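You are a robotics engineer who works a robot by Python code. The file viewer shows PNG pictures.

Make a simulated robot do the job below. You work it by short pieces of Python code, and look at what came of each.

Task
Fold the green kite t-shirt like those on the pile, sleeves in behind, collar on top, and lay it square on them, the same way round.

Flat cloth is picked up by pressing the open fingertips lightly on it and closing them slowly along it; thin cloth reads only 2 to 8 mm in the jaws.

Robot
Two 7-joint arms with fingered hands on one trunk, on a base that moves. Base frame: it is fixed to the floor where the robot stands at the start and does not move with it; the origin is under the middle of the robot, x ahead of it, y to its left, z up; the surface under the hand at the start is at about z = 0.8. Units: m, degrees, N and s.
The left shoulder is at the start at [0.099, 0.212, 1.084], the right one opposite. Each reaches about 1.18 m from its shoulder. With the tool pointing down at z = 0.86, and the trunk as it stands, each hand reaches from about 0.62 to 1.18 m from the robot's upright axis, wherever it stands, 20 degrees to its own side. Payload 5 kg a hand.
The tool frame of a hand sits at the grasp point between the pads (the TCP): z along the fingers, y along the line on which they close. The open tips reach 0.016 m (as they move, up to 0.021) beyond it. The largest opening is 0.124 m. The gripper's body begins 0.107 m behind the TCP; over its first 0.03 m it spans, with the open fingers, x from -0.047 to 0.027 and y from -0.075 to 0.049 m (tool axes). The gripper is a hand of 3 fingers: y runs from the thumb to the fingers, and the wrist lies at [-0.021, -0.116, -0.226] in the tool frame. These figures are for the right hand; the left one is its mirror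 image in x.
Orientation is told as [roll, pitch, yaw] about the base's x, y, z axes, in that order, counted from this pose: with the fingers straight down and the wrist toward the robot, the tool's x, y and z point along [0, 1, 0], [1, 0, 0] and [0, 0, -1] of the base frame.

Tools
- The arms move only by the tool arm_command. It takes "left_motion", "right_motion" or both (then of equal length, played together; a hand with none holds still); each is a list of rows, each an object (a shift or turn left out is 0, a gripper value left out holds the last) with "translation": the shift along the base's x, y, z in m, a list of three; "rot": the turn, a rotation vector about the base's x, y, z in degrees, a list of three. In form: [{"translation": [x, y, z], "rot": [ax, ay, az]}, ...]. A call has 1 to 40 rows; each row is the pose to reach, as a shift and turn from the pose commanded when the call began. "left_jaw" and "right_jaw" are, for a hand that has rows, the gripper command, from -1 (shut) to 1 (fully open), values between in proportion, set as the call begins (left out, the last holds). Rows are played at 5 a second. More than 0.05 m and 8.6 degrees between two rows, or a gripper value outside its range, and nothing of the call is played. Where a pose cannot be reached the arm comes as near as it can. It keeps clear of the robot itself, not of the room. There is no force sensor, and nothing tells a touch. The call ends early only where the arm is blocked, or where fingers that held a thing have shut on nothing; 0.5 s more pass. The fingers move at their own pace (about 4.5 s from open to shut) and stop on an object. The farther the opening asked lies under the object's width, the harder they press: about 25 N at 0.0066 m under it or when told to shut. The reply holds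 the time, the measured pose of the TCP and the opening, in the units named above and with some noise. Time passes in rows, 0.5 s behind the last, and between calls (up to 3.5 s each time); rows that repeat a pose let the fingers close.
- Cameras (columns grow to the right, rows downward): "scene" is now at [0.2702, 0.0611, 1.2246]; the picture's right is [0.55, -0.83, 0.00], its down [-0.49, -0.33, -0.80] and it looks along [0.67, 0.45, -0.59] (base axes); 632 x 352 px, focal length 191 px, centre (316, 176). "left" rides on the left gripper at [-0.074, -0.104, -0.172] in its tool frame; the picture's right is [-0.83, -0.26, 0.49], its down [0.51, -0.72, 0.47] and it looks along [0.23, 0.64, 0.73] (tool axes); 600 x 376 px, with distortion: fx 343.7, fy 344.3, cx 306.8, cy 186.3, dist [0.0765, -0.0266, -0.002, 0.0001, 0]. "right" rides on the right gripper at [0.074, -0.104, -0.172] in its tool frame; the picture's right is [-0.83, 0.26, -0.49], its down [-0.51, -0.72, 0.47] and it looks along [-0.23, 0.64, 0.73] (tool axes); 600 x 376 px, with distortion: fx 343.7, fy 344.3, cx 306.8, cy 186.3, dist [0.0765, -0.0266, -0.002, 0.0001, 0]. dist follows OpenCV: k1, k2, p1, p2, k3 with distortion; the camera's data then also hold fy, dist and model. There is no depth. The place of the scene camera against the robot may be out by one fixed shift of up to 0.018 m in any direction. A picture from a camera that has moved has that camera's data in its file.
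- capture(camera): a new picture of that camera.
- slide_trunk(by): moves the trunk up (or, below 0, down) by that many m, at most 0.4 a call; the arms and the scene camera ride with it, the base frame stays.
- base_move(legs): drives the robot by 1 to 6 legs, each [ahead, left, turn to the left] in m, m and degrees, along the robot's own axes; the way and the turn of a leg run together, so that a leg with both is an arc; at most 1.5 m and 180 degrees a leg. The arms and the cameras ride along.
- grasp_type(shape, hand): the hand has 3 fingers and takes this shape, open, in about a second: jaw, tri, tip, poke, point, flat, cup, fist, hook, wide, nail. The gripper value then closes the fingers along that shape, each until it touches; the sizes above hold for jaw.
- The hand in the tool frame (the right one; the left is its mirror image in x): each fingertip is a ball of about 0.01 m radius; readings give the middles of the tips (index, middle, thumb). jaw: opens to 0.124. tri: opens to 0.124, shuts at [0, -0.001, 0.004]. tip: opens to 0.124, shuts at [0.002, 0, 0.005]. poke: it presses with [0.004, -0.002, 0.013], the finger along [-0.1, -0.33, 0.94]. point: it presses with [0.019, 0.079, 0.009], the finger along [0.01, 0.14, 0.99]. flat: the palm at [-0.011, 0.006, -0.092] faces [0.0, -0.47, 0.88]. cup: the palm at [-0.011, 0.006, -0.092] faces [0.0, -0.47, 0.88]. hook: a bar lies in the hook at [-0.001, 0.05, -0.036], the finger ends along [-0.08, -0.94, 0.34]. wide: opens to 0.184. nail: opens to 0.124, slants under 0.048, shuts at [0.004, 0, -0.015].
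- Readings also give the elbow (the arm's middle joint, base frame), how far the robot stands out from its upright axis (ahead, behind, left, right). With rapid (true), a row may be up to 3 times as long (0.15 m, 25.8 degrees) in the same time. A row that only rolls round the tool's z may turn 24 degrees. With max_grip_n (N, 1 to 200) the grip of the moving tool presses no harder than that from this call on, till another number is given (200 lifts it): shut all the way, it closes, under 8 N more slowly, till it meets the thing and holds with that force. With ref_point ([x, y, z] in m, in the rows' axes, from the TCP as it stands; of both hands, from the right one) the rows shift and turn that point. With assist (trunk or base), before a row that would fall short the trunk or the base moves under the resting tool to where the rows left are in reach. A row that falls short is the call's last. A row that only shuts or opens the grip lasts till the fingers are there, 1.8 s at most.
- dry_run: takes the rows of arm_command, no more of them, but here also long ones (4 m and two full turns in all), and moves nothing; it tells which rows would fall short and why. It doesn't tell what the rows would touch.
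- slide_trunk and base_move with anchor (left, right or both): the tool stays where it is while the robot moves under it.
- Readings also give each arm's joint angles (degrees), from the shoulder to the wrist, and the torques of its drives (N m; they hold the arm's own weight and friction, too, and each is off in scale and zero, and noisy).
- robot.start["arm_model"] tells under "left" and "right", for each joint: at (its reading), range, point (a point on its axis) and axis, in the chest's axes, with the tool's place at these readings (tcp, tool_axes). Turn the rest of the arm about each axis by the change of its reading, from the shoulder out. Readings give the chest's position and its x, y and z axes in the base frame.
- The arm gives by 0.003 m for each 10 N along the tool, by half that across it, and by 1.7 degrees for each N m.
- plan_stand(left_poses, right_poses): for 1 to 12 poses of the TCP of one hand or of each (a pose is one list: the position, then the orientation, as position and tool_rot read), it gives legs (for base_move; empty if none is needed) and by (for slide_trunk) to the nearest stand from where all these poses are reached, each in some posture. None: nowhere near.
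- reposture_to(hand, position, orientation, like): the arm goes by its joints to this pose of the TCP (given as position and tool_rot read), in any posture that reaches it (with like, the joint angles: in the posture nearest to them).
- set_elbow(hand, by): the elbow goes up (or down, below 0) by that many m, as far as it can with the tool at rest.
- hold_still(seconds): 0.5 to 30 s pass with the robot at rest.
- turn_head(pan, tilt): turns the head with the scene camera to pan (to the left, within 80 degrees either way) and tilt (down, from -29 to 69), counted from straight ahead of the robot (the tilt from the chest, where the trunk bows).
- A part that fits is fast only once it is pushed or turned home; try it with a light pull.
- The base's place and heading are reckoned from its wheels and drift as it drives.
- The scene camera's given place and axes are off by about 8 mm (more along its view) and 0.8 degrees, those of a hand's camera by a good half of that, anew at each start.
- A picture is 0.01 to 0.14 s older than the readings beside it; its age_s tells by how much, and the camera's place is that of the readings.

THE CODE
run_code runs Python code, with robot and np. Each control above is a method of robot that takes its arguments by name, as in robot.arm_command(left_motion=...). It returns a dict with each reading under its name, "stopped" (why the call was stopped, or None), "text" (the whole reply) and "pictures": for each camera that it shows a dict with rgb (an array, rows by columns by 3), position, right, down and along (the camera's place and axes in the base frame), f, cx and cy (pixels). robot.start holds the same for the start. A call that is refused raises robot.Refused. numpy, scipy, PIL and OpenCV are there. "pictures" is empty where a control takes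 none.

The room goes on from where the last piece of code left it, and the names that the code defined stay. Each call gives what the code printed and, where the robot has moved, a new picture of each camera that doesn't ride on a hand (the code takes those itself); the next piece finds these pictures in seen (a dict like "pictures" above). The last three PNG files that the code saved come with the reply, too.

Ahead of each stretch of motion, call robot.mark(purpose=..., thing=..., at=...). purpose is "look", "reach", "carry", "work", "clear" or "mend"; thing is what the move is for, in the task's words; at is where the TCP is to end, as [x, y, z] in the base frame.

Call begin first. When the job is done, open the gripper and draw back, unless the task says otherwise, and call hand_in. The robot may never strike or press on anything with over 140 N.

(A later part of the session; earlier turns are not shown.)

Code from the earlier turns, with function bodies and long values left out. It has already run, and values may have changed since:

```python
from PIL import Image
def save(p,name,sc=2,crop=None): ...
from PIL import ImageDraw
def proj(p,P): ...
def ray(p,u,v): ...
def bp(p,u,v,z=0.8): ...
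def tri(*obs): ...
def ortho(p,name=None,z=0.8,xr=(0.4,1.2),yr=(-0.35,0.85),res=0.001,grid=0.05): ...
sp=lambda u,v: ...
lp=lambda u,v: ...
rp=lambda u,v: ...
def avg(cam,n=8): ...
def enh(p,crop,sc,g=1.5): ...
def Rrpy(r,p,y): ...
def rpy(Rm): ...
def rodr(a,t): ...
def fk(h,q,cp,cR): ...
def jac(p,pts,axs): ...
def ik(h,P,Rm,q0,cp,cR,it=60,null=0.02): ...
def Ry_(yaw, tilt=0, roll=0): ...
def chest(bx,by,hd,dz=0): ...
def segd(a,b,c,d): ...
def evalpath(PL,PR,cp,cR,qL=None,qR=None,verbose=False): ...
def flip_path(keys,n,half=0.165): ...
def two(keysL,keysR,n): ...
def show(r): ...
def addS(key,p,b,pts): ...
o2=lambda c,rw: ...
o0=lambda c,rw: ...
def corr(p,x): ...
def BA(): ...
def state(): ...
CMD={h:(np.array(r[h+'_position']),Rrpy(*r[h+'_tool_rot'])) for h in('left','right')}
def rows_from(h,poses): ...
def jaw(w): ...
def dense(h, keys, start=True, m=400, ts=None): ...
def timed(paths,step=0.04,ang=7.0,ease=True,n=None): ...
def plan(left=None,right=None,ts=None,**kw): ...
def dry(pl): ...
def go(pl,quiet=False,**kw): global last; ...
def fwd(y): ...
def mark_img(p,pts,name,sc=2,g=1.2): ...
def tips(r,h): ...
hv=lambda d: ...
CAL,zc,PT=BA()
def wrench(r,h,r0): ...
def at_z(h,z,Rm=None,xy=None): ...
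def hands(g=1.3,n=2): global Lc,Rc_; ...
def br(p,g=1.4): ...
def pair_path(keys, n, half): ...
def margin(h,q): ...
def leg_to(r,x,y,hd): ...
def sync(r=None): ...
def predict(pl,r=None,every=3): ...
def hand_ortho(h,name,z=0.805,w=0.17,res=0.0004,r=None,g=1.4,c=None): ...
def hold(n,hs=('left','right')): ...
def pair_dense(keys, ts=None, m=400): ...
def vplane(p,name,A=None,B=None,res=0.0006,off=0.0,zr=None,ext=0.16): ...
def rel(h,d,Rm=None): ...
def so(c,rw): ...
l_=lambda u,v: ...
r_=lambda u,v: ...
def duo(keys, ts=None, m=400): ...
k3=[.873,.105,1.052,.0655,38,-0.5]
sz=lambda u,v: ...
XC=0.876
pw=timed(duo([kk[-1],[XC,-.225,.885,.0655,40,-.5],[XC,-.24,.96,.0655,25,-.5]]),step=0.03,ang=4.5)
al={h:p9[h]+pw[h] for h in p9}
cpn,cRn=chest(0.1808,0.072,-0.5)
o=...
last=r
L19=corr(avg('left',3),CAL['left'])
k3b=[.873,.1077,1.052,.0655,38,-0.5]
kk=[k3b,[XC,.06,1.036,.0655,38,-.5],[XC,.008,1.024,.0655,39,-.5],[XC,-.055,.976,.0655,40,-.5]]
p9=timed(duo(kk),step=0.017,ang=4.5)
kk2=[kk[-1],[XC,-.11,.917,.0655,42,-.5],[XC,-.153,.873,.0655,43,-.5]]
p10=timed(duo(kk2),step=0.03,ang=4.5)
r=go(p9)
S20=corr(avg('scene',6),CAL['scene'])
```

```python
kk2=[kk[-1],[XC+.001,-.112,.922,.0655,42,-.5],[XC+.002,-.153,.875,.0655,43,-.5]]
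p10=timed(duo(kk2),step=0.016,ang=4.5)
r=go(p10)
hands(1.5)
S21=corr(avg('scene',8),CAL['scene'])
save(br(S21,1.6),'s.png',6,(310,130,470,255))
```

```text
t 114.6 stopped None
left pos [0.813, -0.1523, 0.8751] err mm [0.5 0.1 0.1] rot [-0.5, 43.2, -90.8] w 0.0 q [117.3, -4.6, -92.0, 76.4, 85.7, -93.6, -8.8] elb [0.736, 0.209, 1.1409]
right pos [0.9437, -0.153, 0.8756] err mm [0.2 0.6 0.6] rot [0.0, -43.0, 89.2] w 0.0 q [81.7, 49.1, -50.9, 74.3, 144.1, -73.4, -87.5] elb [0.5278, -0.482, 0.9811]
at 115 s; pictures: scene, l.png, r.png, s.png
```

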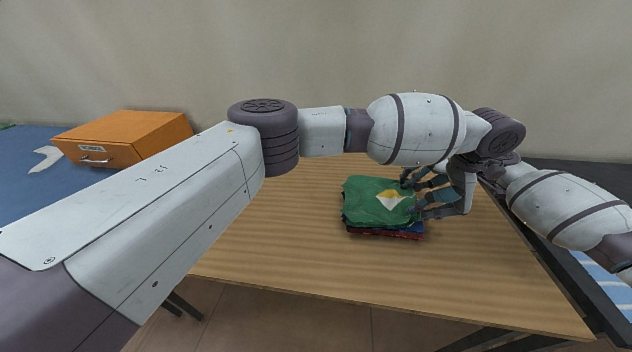

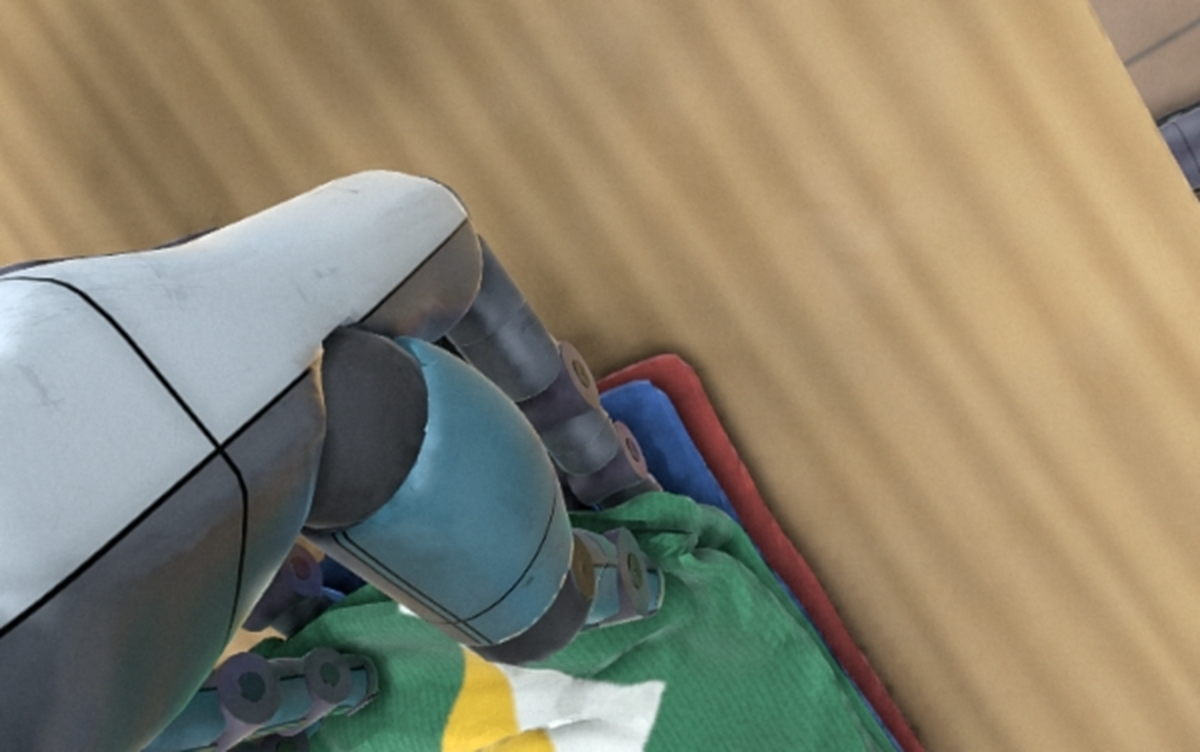

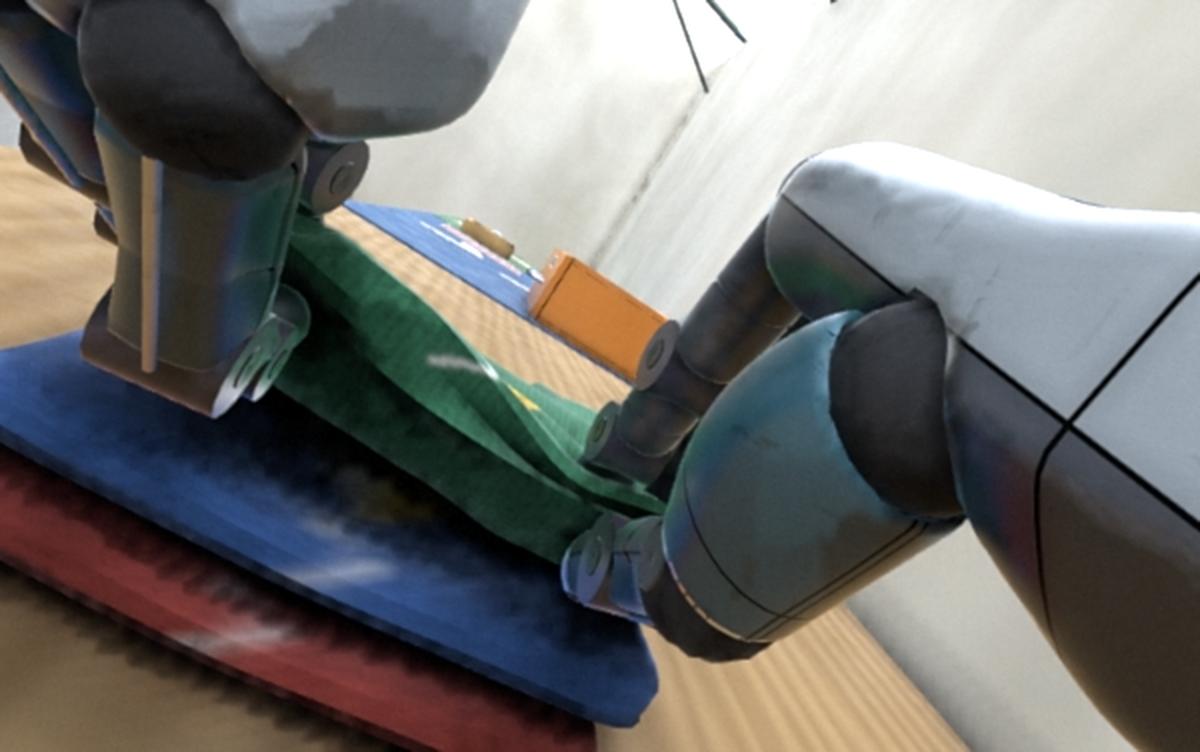

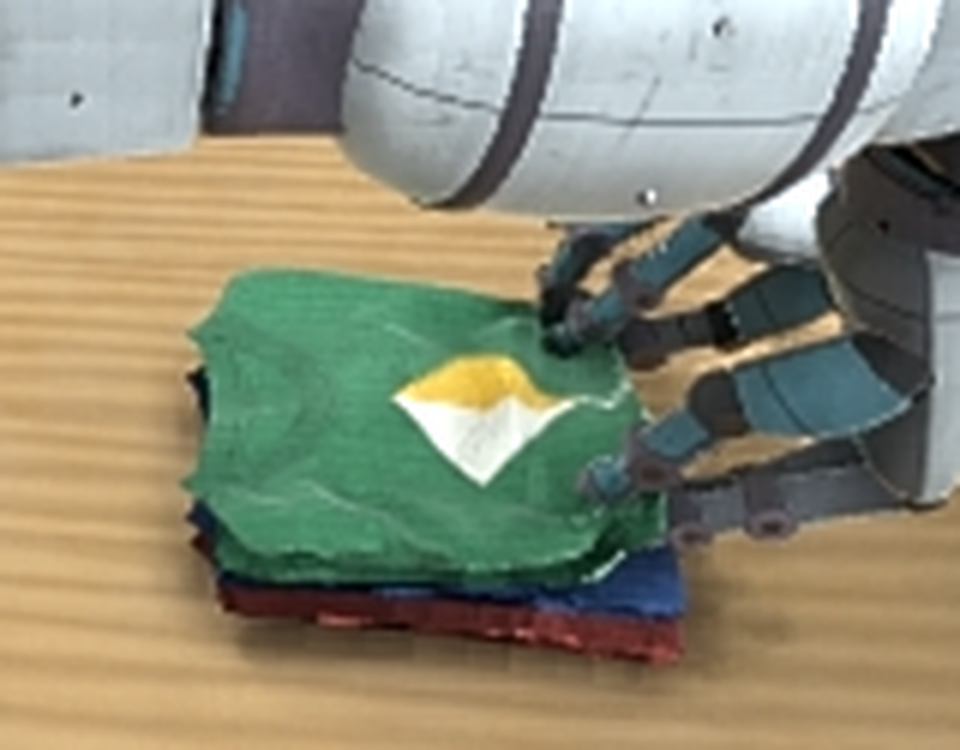

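```python
L21=corr(Lc,CAL['left'])
kw=dict(xr=(0.72,1.04),yr=(-0.25,0.12),res=0.0005,grid=0.025)
a=ortho(br(S21,1.4),None,z=0.865,**kw);b=ortho(br(L21,1.3),None,z=0.85,**kw)
I=Image.new('RGB',(a.width*2,a.height));I.paste(a,(0,0));I.paste(b,(a.width,0));I.save('a.png')
sz=lambda u,v:(S21,310+u/6-.42,130+v/6-.42)
print('kl',tri(sz(482,486),(L21,664/2,682/2)))
print(tips(last,'left').round(3),tips(last,'right').round(3))
```

```text
kl (array([ 0.83938401, -0.08929244,  0.85192227]), [0.004266618478114824, 0.00426661847811477])
[[ 0.805 -0.151  0.871]
 [ 0.828 -0.152  0.869]
 [ 0.816 -0.135  0.887]] [[ 0.934 -0.146  0.875]
 [ 0.959 -0.145  0.875]
 [ 0.943 -0.165  0.859]]
at 115 s; pictures: a.png
```

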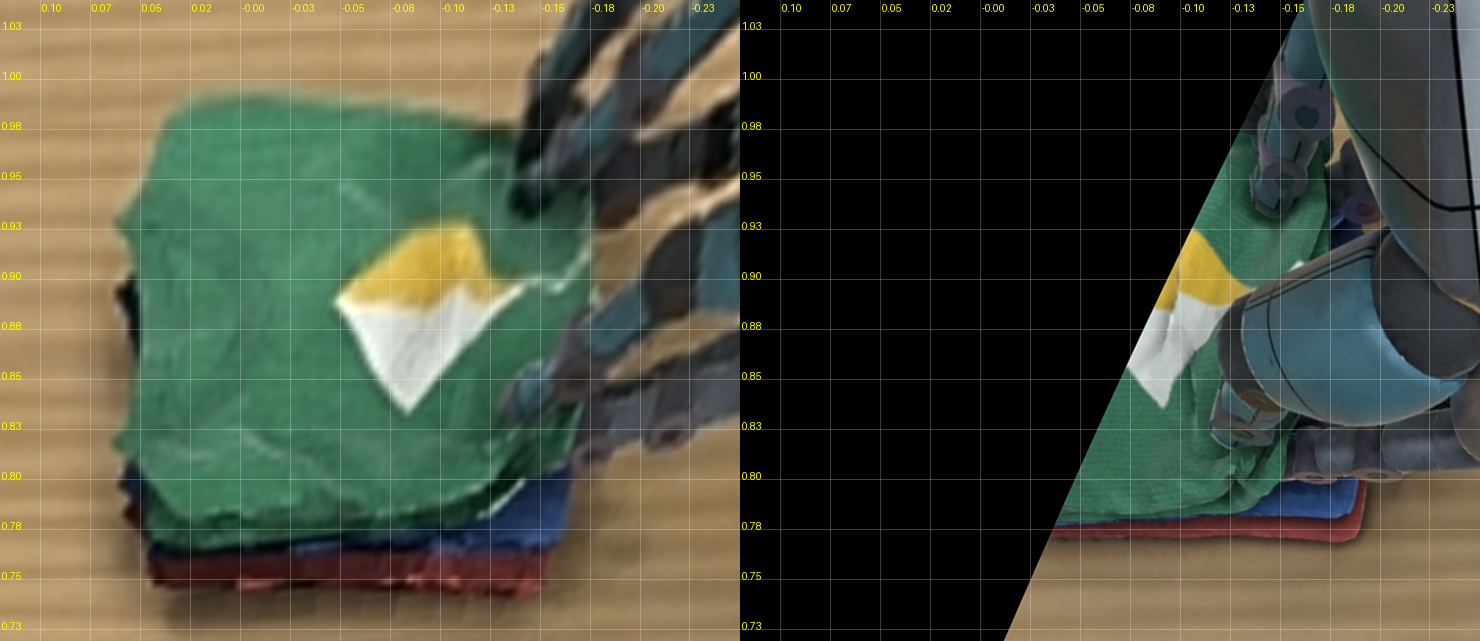

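```python
pl={'left':[rel('left',np.array([-0.005,-0.008,-0.006])*f) for f in(0.35,0.75,1)],'right':[rel('right',np.array([-0.005,-0.006,-0.002])*f) for f in(0.35,0.75,1)]}
r=go(pl)
robot.mark(purpose='clear',thing='green kite t-shirt on the pile',at=[0.938,-0.23,0.89])
def outp(h,dz): return [rel(h,np.array([0,-0.004,dz])*min(1,(i+1)/4)) for i in range(5)]+[rel(h,[0,-0.004-0.007*i-0.001*i*i,dz+0.001*i]) for i in range(1,7)]
pl={'left':outp('left',0.003),'right':outp('right',0.005)}
dry(pl)
r=go(pl,left_jaw=jaw(0.04),right_jaw=jaw(0.04))
hands(1.5)
S22=corr(avg('scene',8),CAL['scene'])
save(br(S22,1.6),'s.png',6,(310,130,470,255))
```

```text
t 116.0 stopped None
left pos [0.8082, -0.1606, 0.8688] err mm [ 0.7 -0.2 -0.2] rot [-0.5, 43.2, -90.8] w 0.0 q [116.7, -5.5, -92.2, 75.8, 85.3, -93.4, -8.4] elb [0.7341, 0.201, 1.136]
right pos [0.9379, -0.1596, 0.8728] err mm [-0.6 -0.  -0.2] rot [0.0, -43.0, 89.2] w 0.0 q [80.9, 49.9, -50.5, 74.9, 144.3, -73.6, -87.8] elb [0.5219, -0.4867, 0.9802]
11 rows: every row is in reach
left fingertips at the last pose, as now bent (base frame): [[0.801, -0.241, 0.874], [0.823, -0.242, 0.871], [0.811, -0.224, 0.889]]
right fingertips at the last pose, as now bent (base frame): [[0.928, -0.234, 0.883], [0.953, -0.233, 0.884], [0.938, -0.254, 0.867]]
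t 118.7 stopped None
left pos [0.808, -0.2429, 0.8778] err mm [ 0.5 -0.5 -0.2] rot [-0.6, 43.4, -90.8] w 0.0422 q [116.3, -16.5, -90.9, 61.5, 84.6, -94.5, -11.8] elb [0.7089, 0.112, 1.1381]
right pos [0.9386, -0.2418, 0.8841] err mm [ 0.1 -0.2  0.1] rot [-0.1, -43.1, 89.2] w 0.041 q [81.6, 52.0, -48.2, 67.7, 145.6, -82.4, -90.1] elb [0.514, -0.4987, 0.995]
at 119 s; pictures: scene, l.png, r.png, s.png
```

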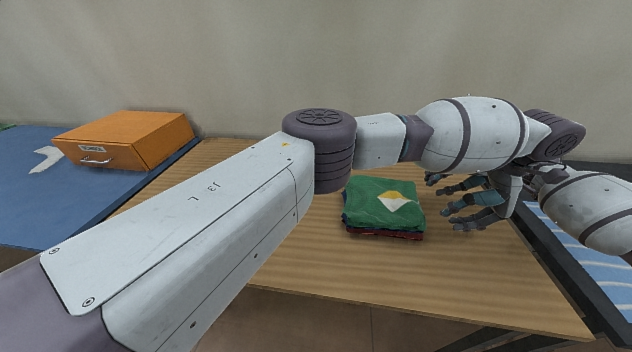

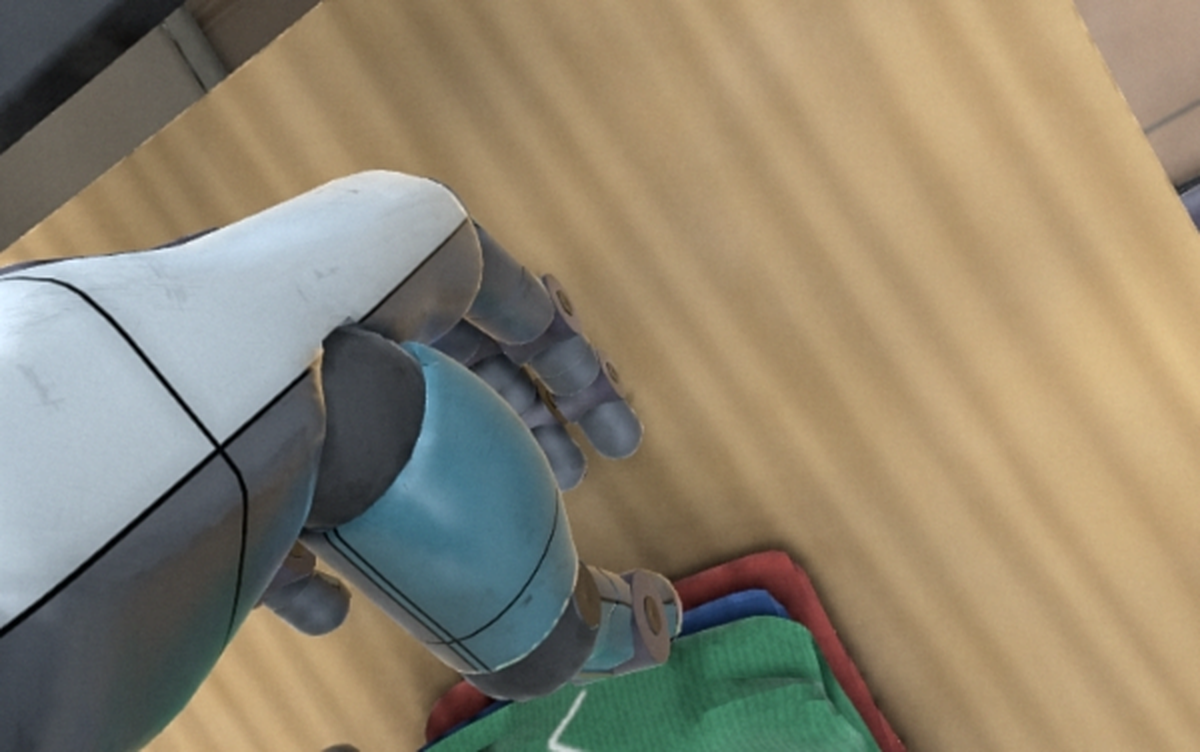

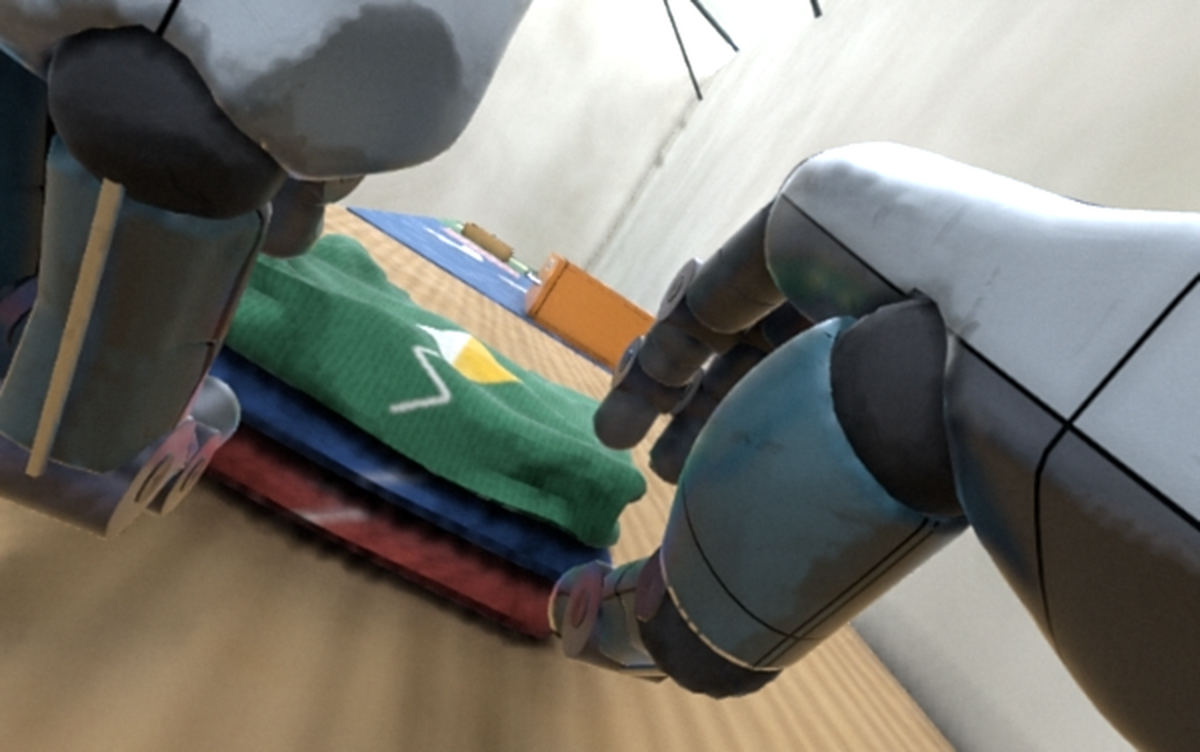

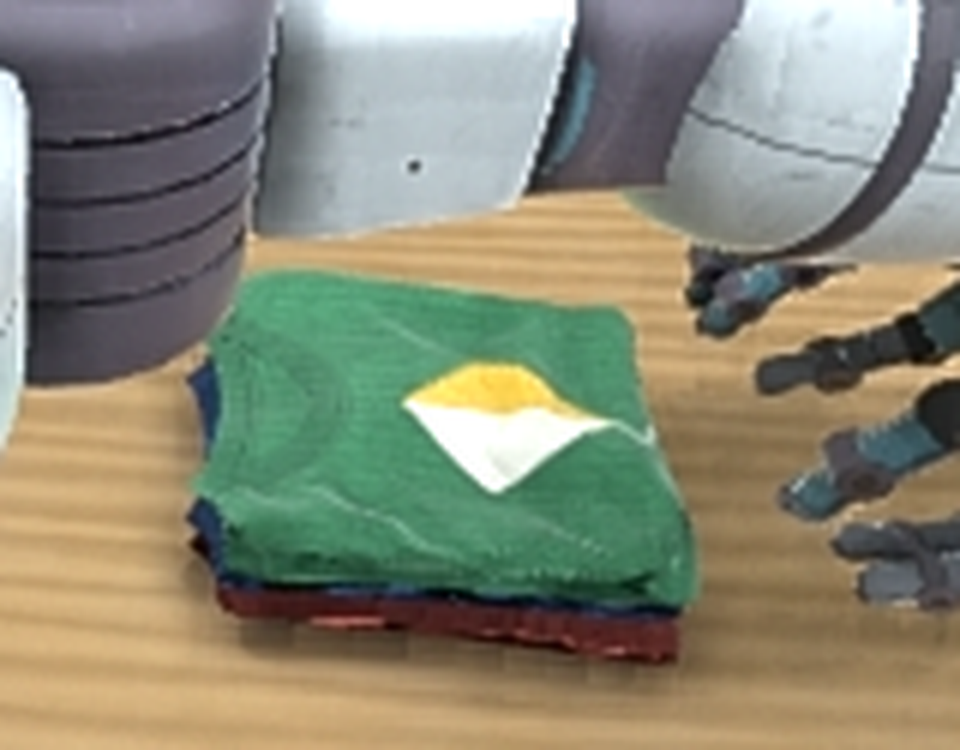

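```python
pl=plan(left=[([0.80,-0.225,0.98],Ry_(-88,-28)),([0.76,-0.02,1.05],Ry_(-68,-8)),([0.72,0.16,1.05],Ry_(-40,0))],
        right=[([0.945,-0.255,0.97],Ry_(87,30)),([0.91,-0.26,1.04],Ry_(65,14)),([0.80,-0.22,1.05],Ry_(30,5))],ts=[0,0.8,2,3],step=0.04,ang=7)
d=dry(pl);predict(pl,every=4)
assert 'every row is in reach' in d['text']
robot.mark(purpose='clear',thing='green kite t-shirt on the pile',at=[0.80,-0.22,1.05])
r=go(pl,left_jaw=1,right_jaw=1)
hands(1.4,5)
S23=corr(avg('scene',10),CAL['scene'])
save(br(S23,1.6),'s.png',7,(320,155,450,255))
```

```text
16 rows: every row is in reach
left fingertips at the last pose, as now bent (base frame): [[0.738, 0.134, 1.045], [0.754, 0.153, 1.045], [0.697, 0.18, 1.047]]
right fingertips at the last pose, as now bent (base frame): [[0.822, -0.198, 1.047], [0.834, -0.219, 1.047], [0.773, -0.235, 1.044]]
[ 0.8  -0.22  0.99] [122.  -4. -83.  80.  90. -87.  -2.] 0.000 0 [0.74 0.22 1.19] | [ 0.94 -0.26  0.98] [ 89.  55. -45.  77. 131. -81. -72.] 0.000 0 [ 0.52 -0.52  1.04] d 0.15
[ 0.77 -0.08  1.04] [122.  20. -77. 107.  88. -80.  15.] 0.000 0 [0.73 0.41 1.19] | [ 0.92 -0.26  1.03] [ 92.  63. -45.  91. 119. -71. -50.] 0.000 0 [ 0.48 -0.55  1.08] d 0.23
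[0.74 0.06 1.05] [120.  42. -73. 127.  82. -75.  31.] 0.000 0 [0.65 0.57 1.18] | [ 0.88 -0.25  1.05] [ 94.  72. -48. 109. 101. -62. -18.] 0.000 0 [ 0.42 -0.58  1.12] d 0.33
[0.72 0.16 1.05] [118.  58. -70. 138.  77. -75.  43.] 0.000 0 [0.55 0.67 1.17] | [ 0.8  -0.22  1.05] [ 97.  77. -50. 127.  82. -65.  19.] 0.000 0 [ 0.38 -0.6   1.14] d 0.39
t 122.4 stopped None
left pos [0.72, 0.16, 1.0493] err mm [-0.   0.  -0.7] rot [-0.3, -0.1, -40.1] w 0.119 q [115.1, 57.5, -67.3, 138.5, 76.5, -75.9, 42.2] elb [0.5529, 0.6701, 1.161]
right pos [0.7994, -0.2197, 1.0504] err mm [-0.6  0.3  0.4] rot [-0.4, -5.0, 29.8] w 0.1219 q [106.6, 78.9, -61.6, 127.6, 82.3, -62.9, 20.2] elb [0.379, -0.6009, 1.1642]
at 122 s; pictures: scene, l.png, r.png, s.png
```

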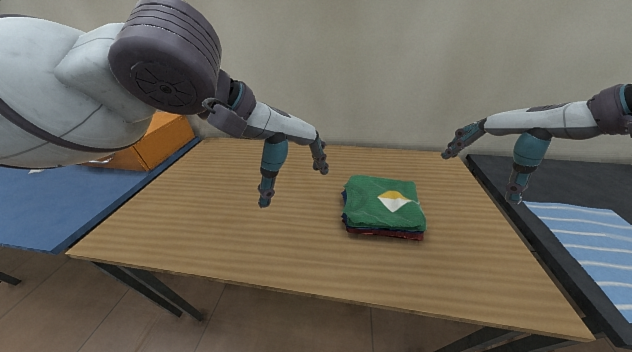

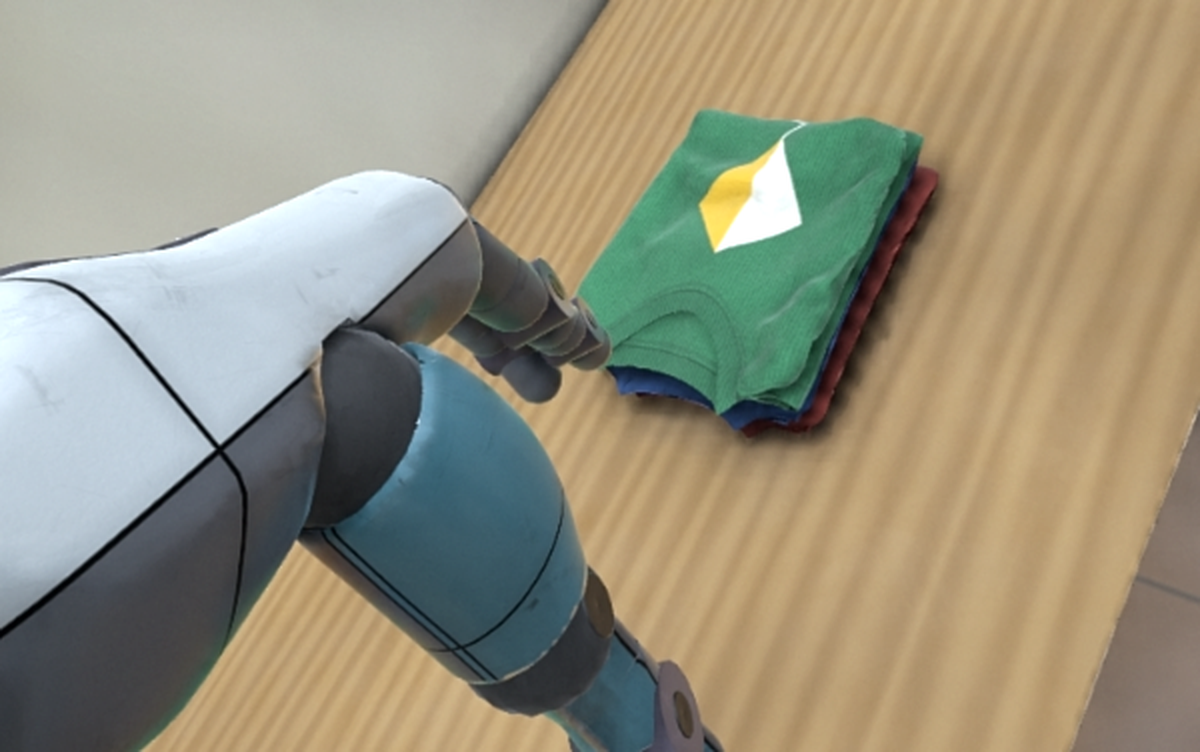

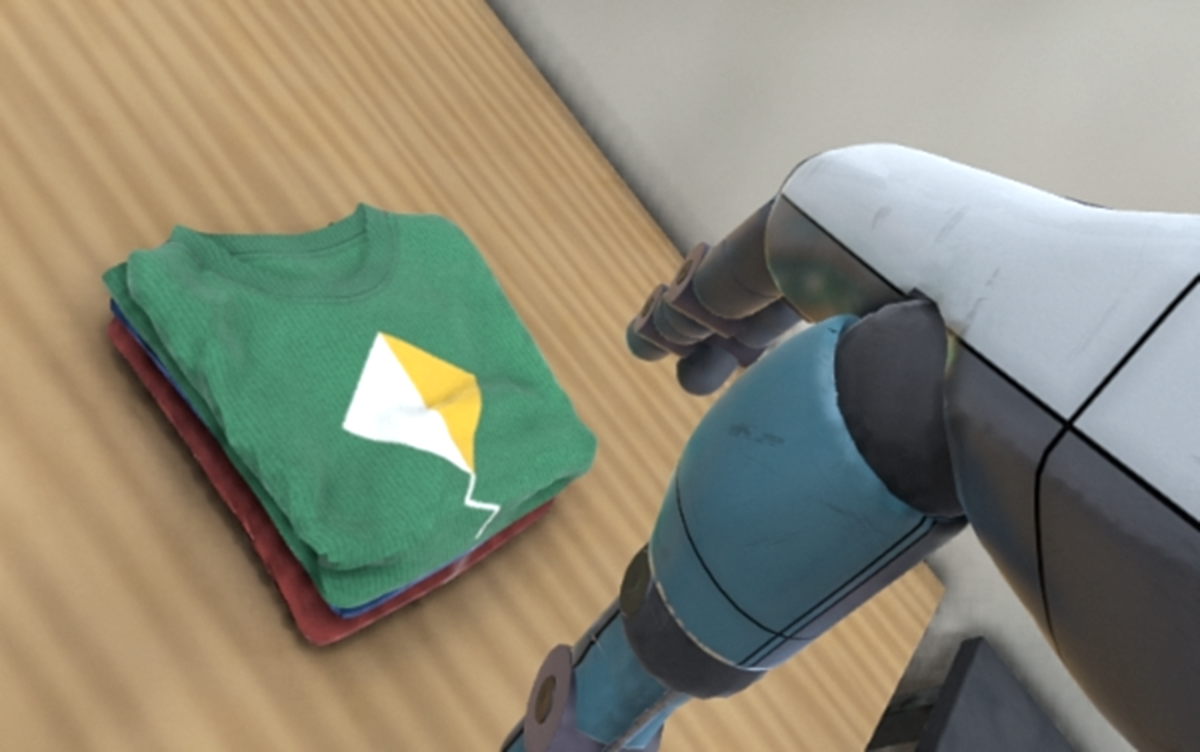

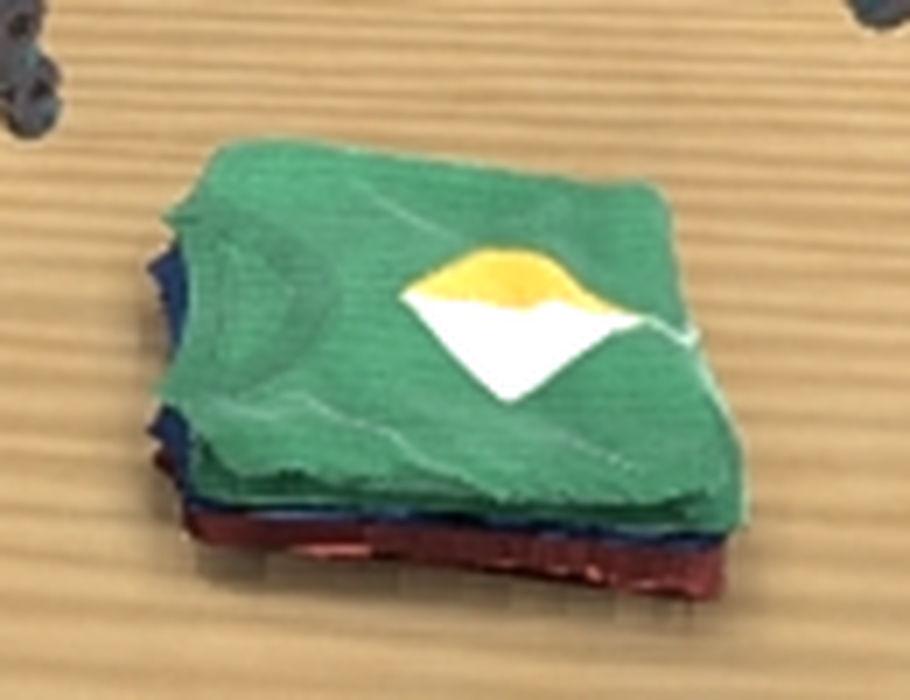

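```python
L23,R23=corr(Lc,CAL['left']),corr(Rc_,CAL['right'])
l_=lambda u,v:(L23,u/2-.25,v/2-.25);r_=lambda u,v:(R23,u/2-.25,v/2-.25);sz=lambda u,v:(S23,320+u/7-.43,155+v/7-.43)
for n,o in dict(kt=[l_(716,252),r_(381,332),sz(402,297)],kl=[l_(801,224),r_(343,428),sz(510,402)],kb=[l_(782,138),r_(473,473),sz(642,320)],peak_near=[l_(719,415),r_(178,225),sz(157,394)],peak_far=[r_(362,203),sz(163,217)],neck=[l_(702,292),r_(325,298)],fold_near=[l_(922,137),r_(330,607)],hem_near=[l_(800,412),r_(103,273)],fold_far=[l_(700,111),r_(596,445)]).items():
    X,e=tri(*o);print(n,X.round(3),np.round(e,4))
kw=dict(xr=(0.72,1.04),yr=(-0.25,0.12),res=0.0005,grid=0.025)
a=ortho(br(L23,1.3),None,z=0.86,**kw);b=ortho(br(R23,1.3),None,z=0.86,**kw)
for I_ in(a,b):
    D=ImageDraw.Draw(I_);P=[(0.776,0.035),(0.812,0.062),(0.92,0.062),(0.968,0.04),(0.968,-0.18),(0.783,-0.18),(0.776,0.035)]
    D.line([((0.12-y)/0.0005,(1.04-x)/0.0005) for x,y in P],fill=(255,0,0),width=2)
I=Image.new('RGB',(a.width*2,a.height));I.paste(a,(0,0));I.paste(b,(a.width,0));I.save('a.png')
```

```text
kt [ 0.879 -0.054  0.874] [0.0035 0.0027 0.0036]
kl [ 0.834 -0.094  0.861] [0.0022 0.0017 0.0022]
kb [ 0.872 -0.154  0.878] [0.003  0.002  0.0035]
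peak_near [0.826 0.055 0.857] [0.0023 0.0024 0.0019]
peak_far [0.947 0.054 0.85 ] [0.001 0.001]
neck [ 0.867 -0.022  0.875] [0.0021 0.0021]
fold_near [ 0.78  -0.173  0.861] [0.0006 0.0006]
hem_near [0.78  0.035 0.853] [0.0035 0.0035]
fold_far [ 0.955 -0.181  0.883] [0.0005 0.0005]
at 122 s; pictures: a.png
```

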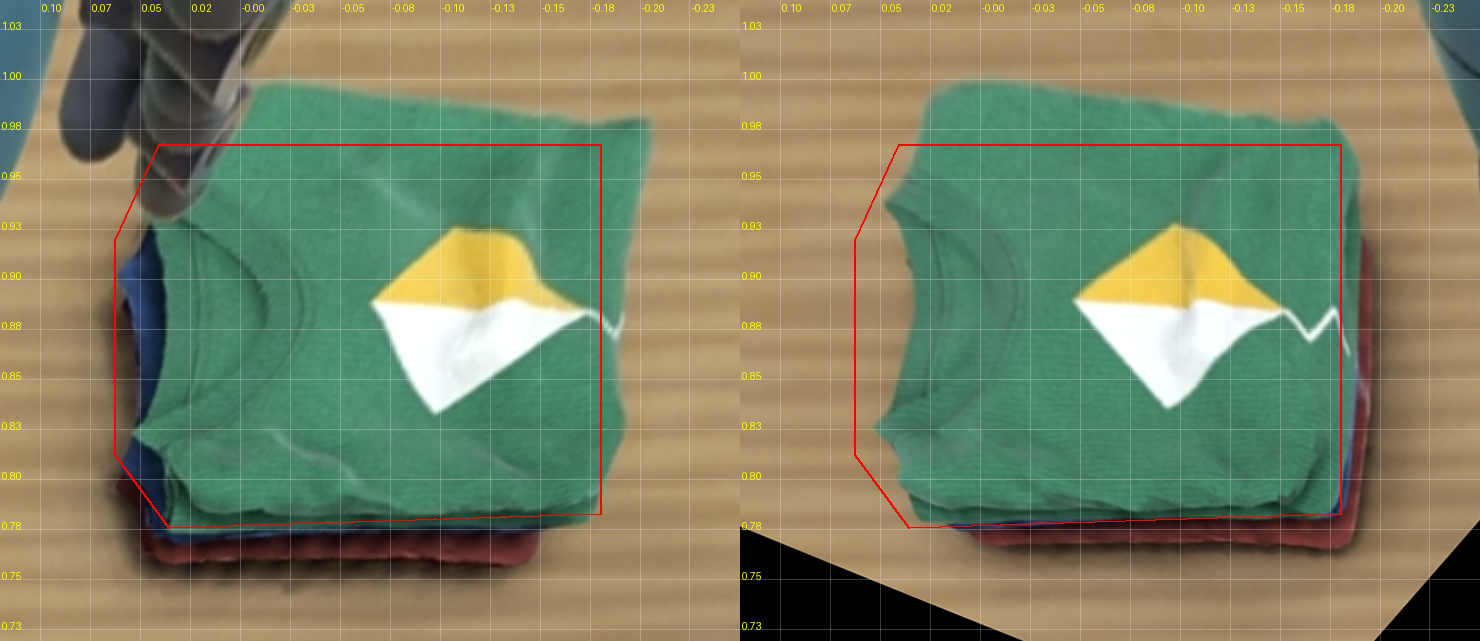

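Request:
hand_in()

```text
Handed in.
```

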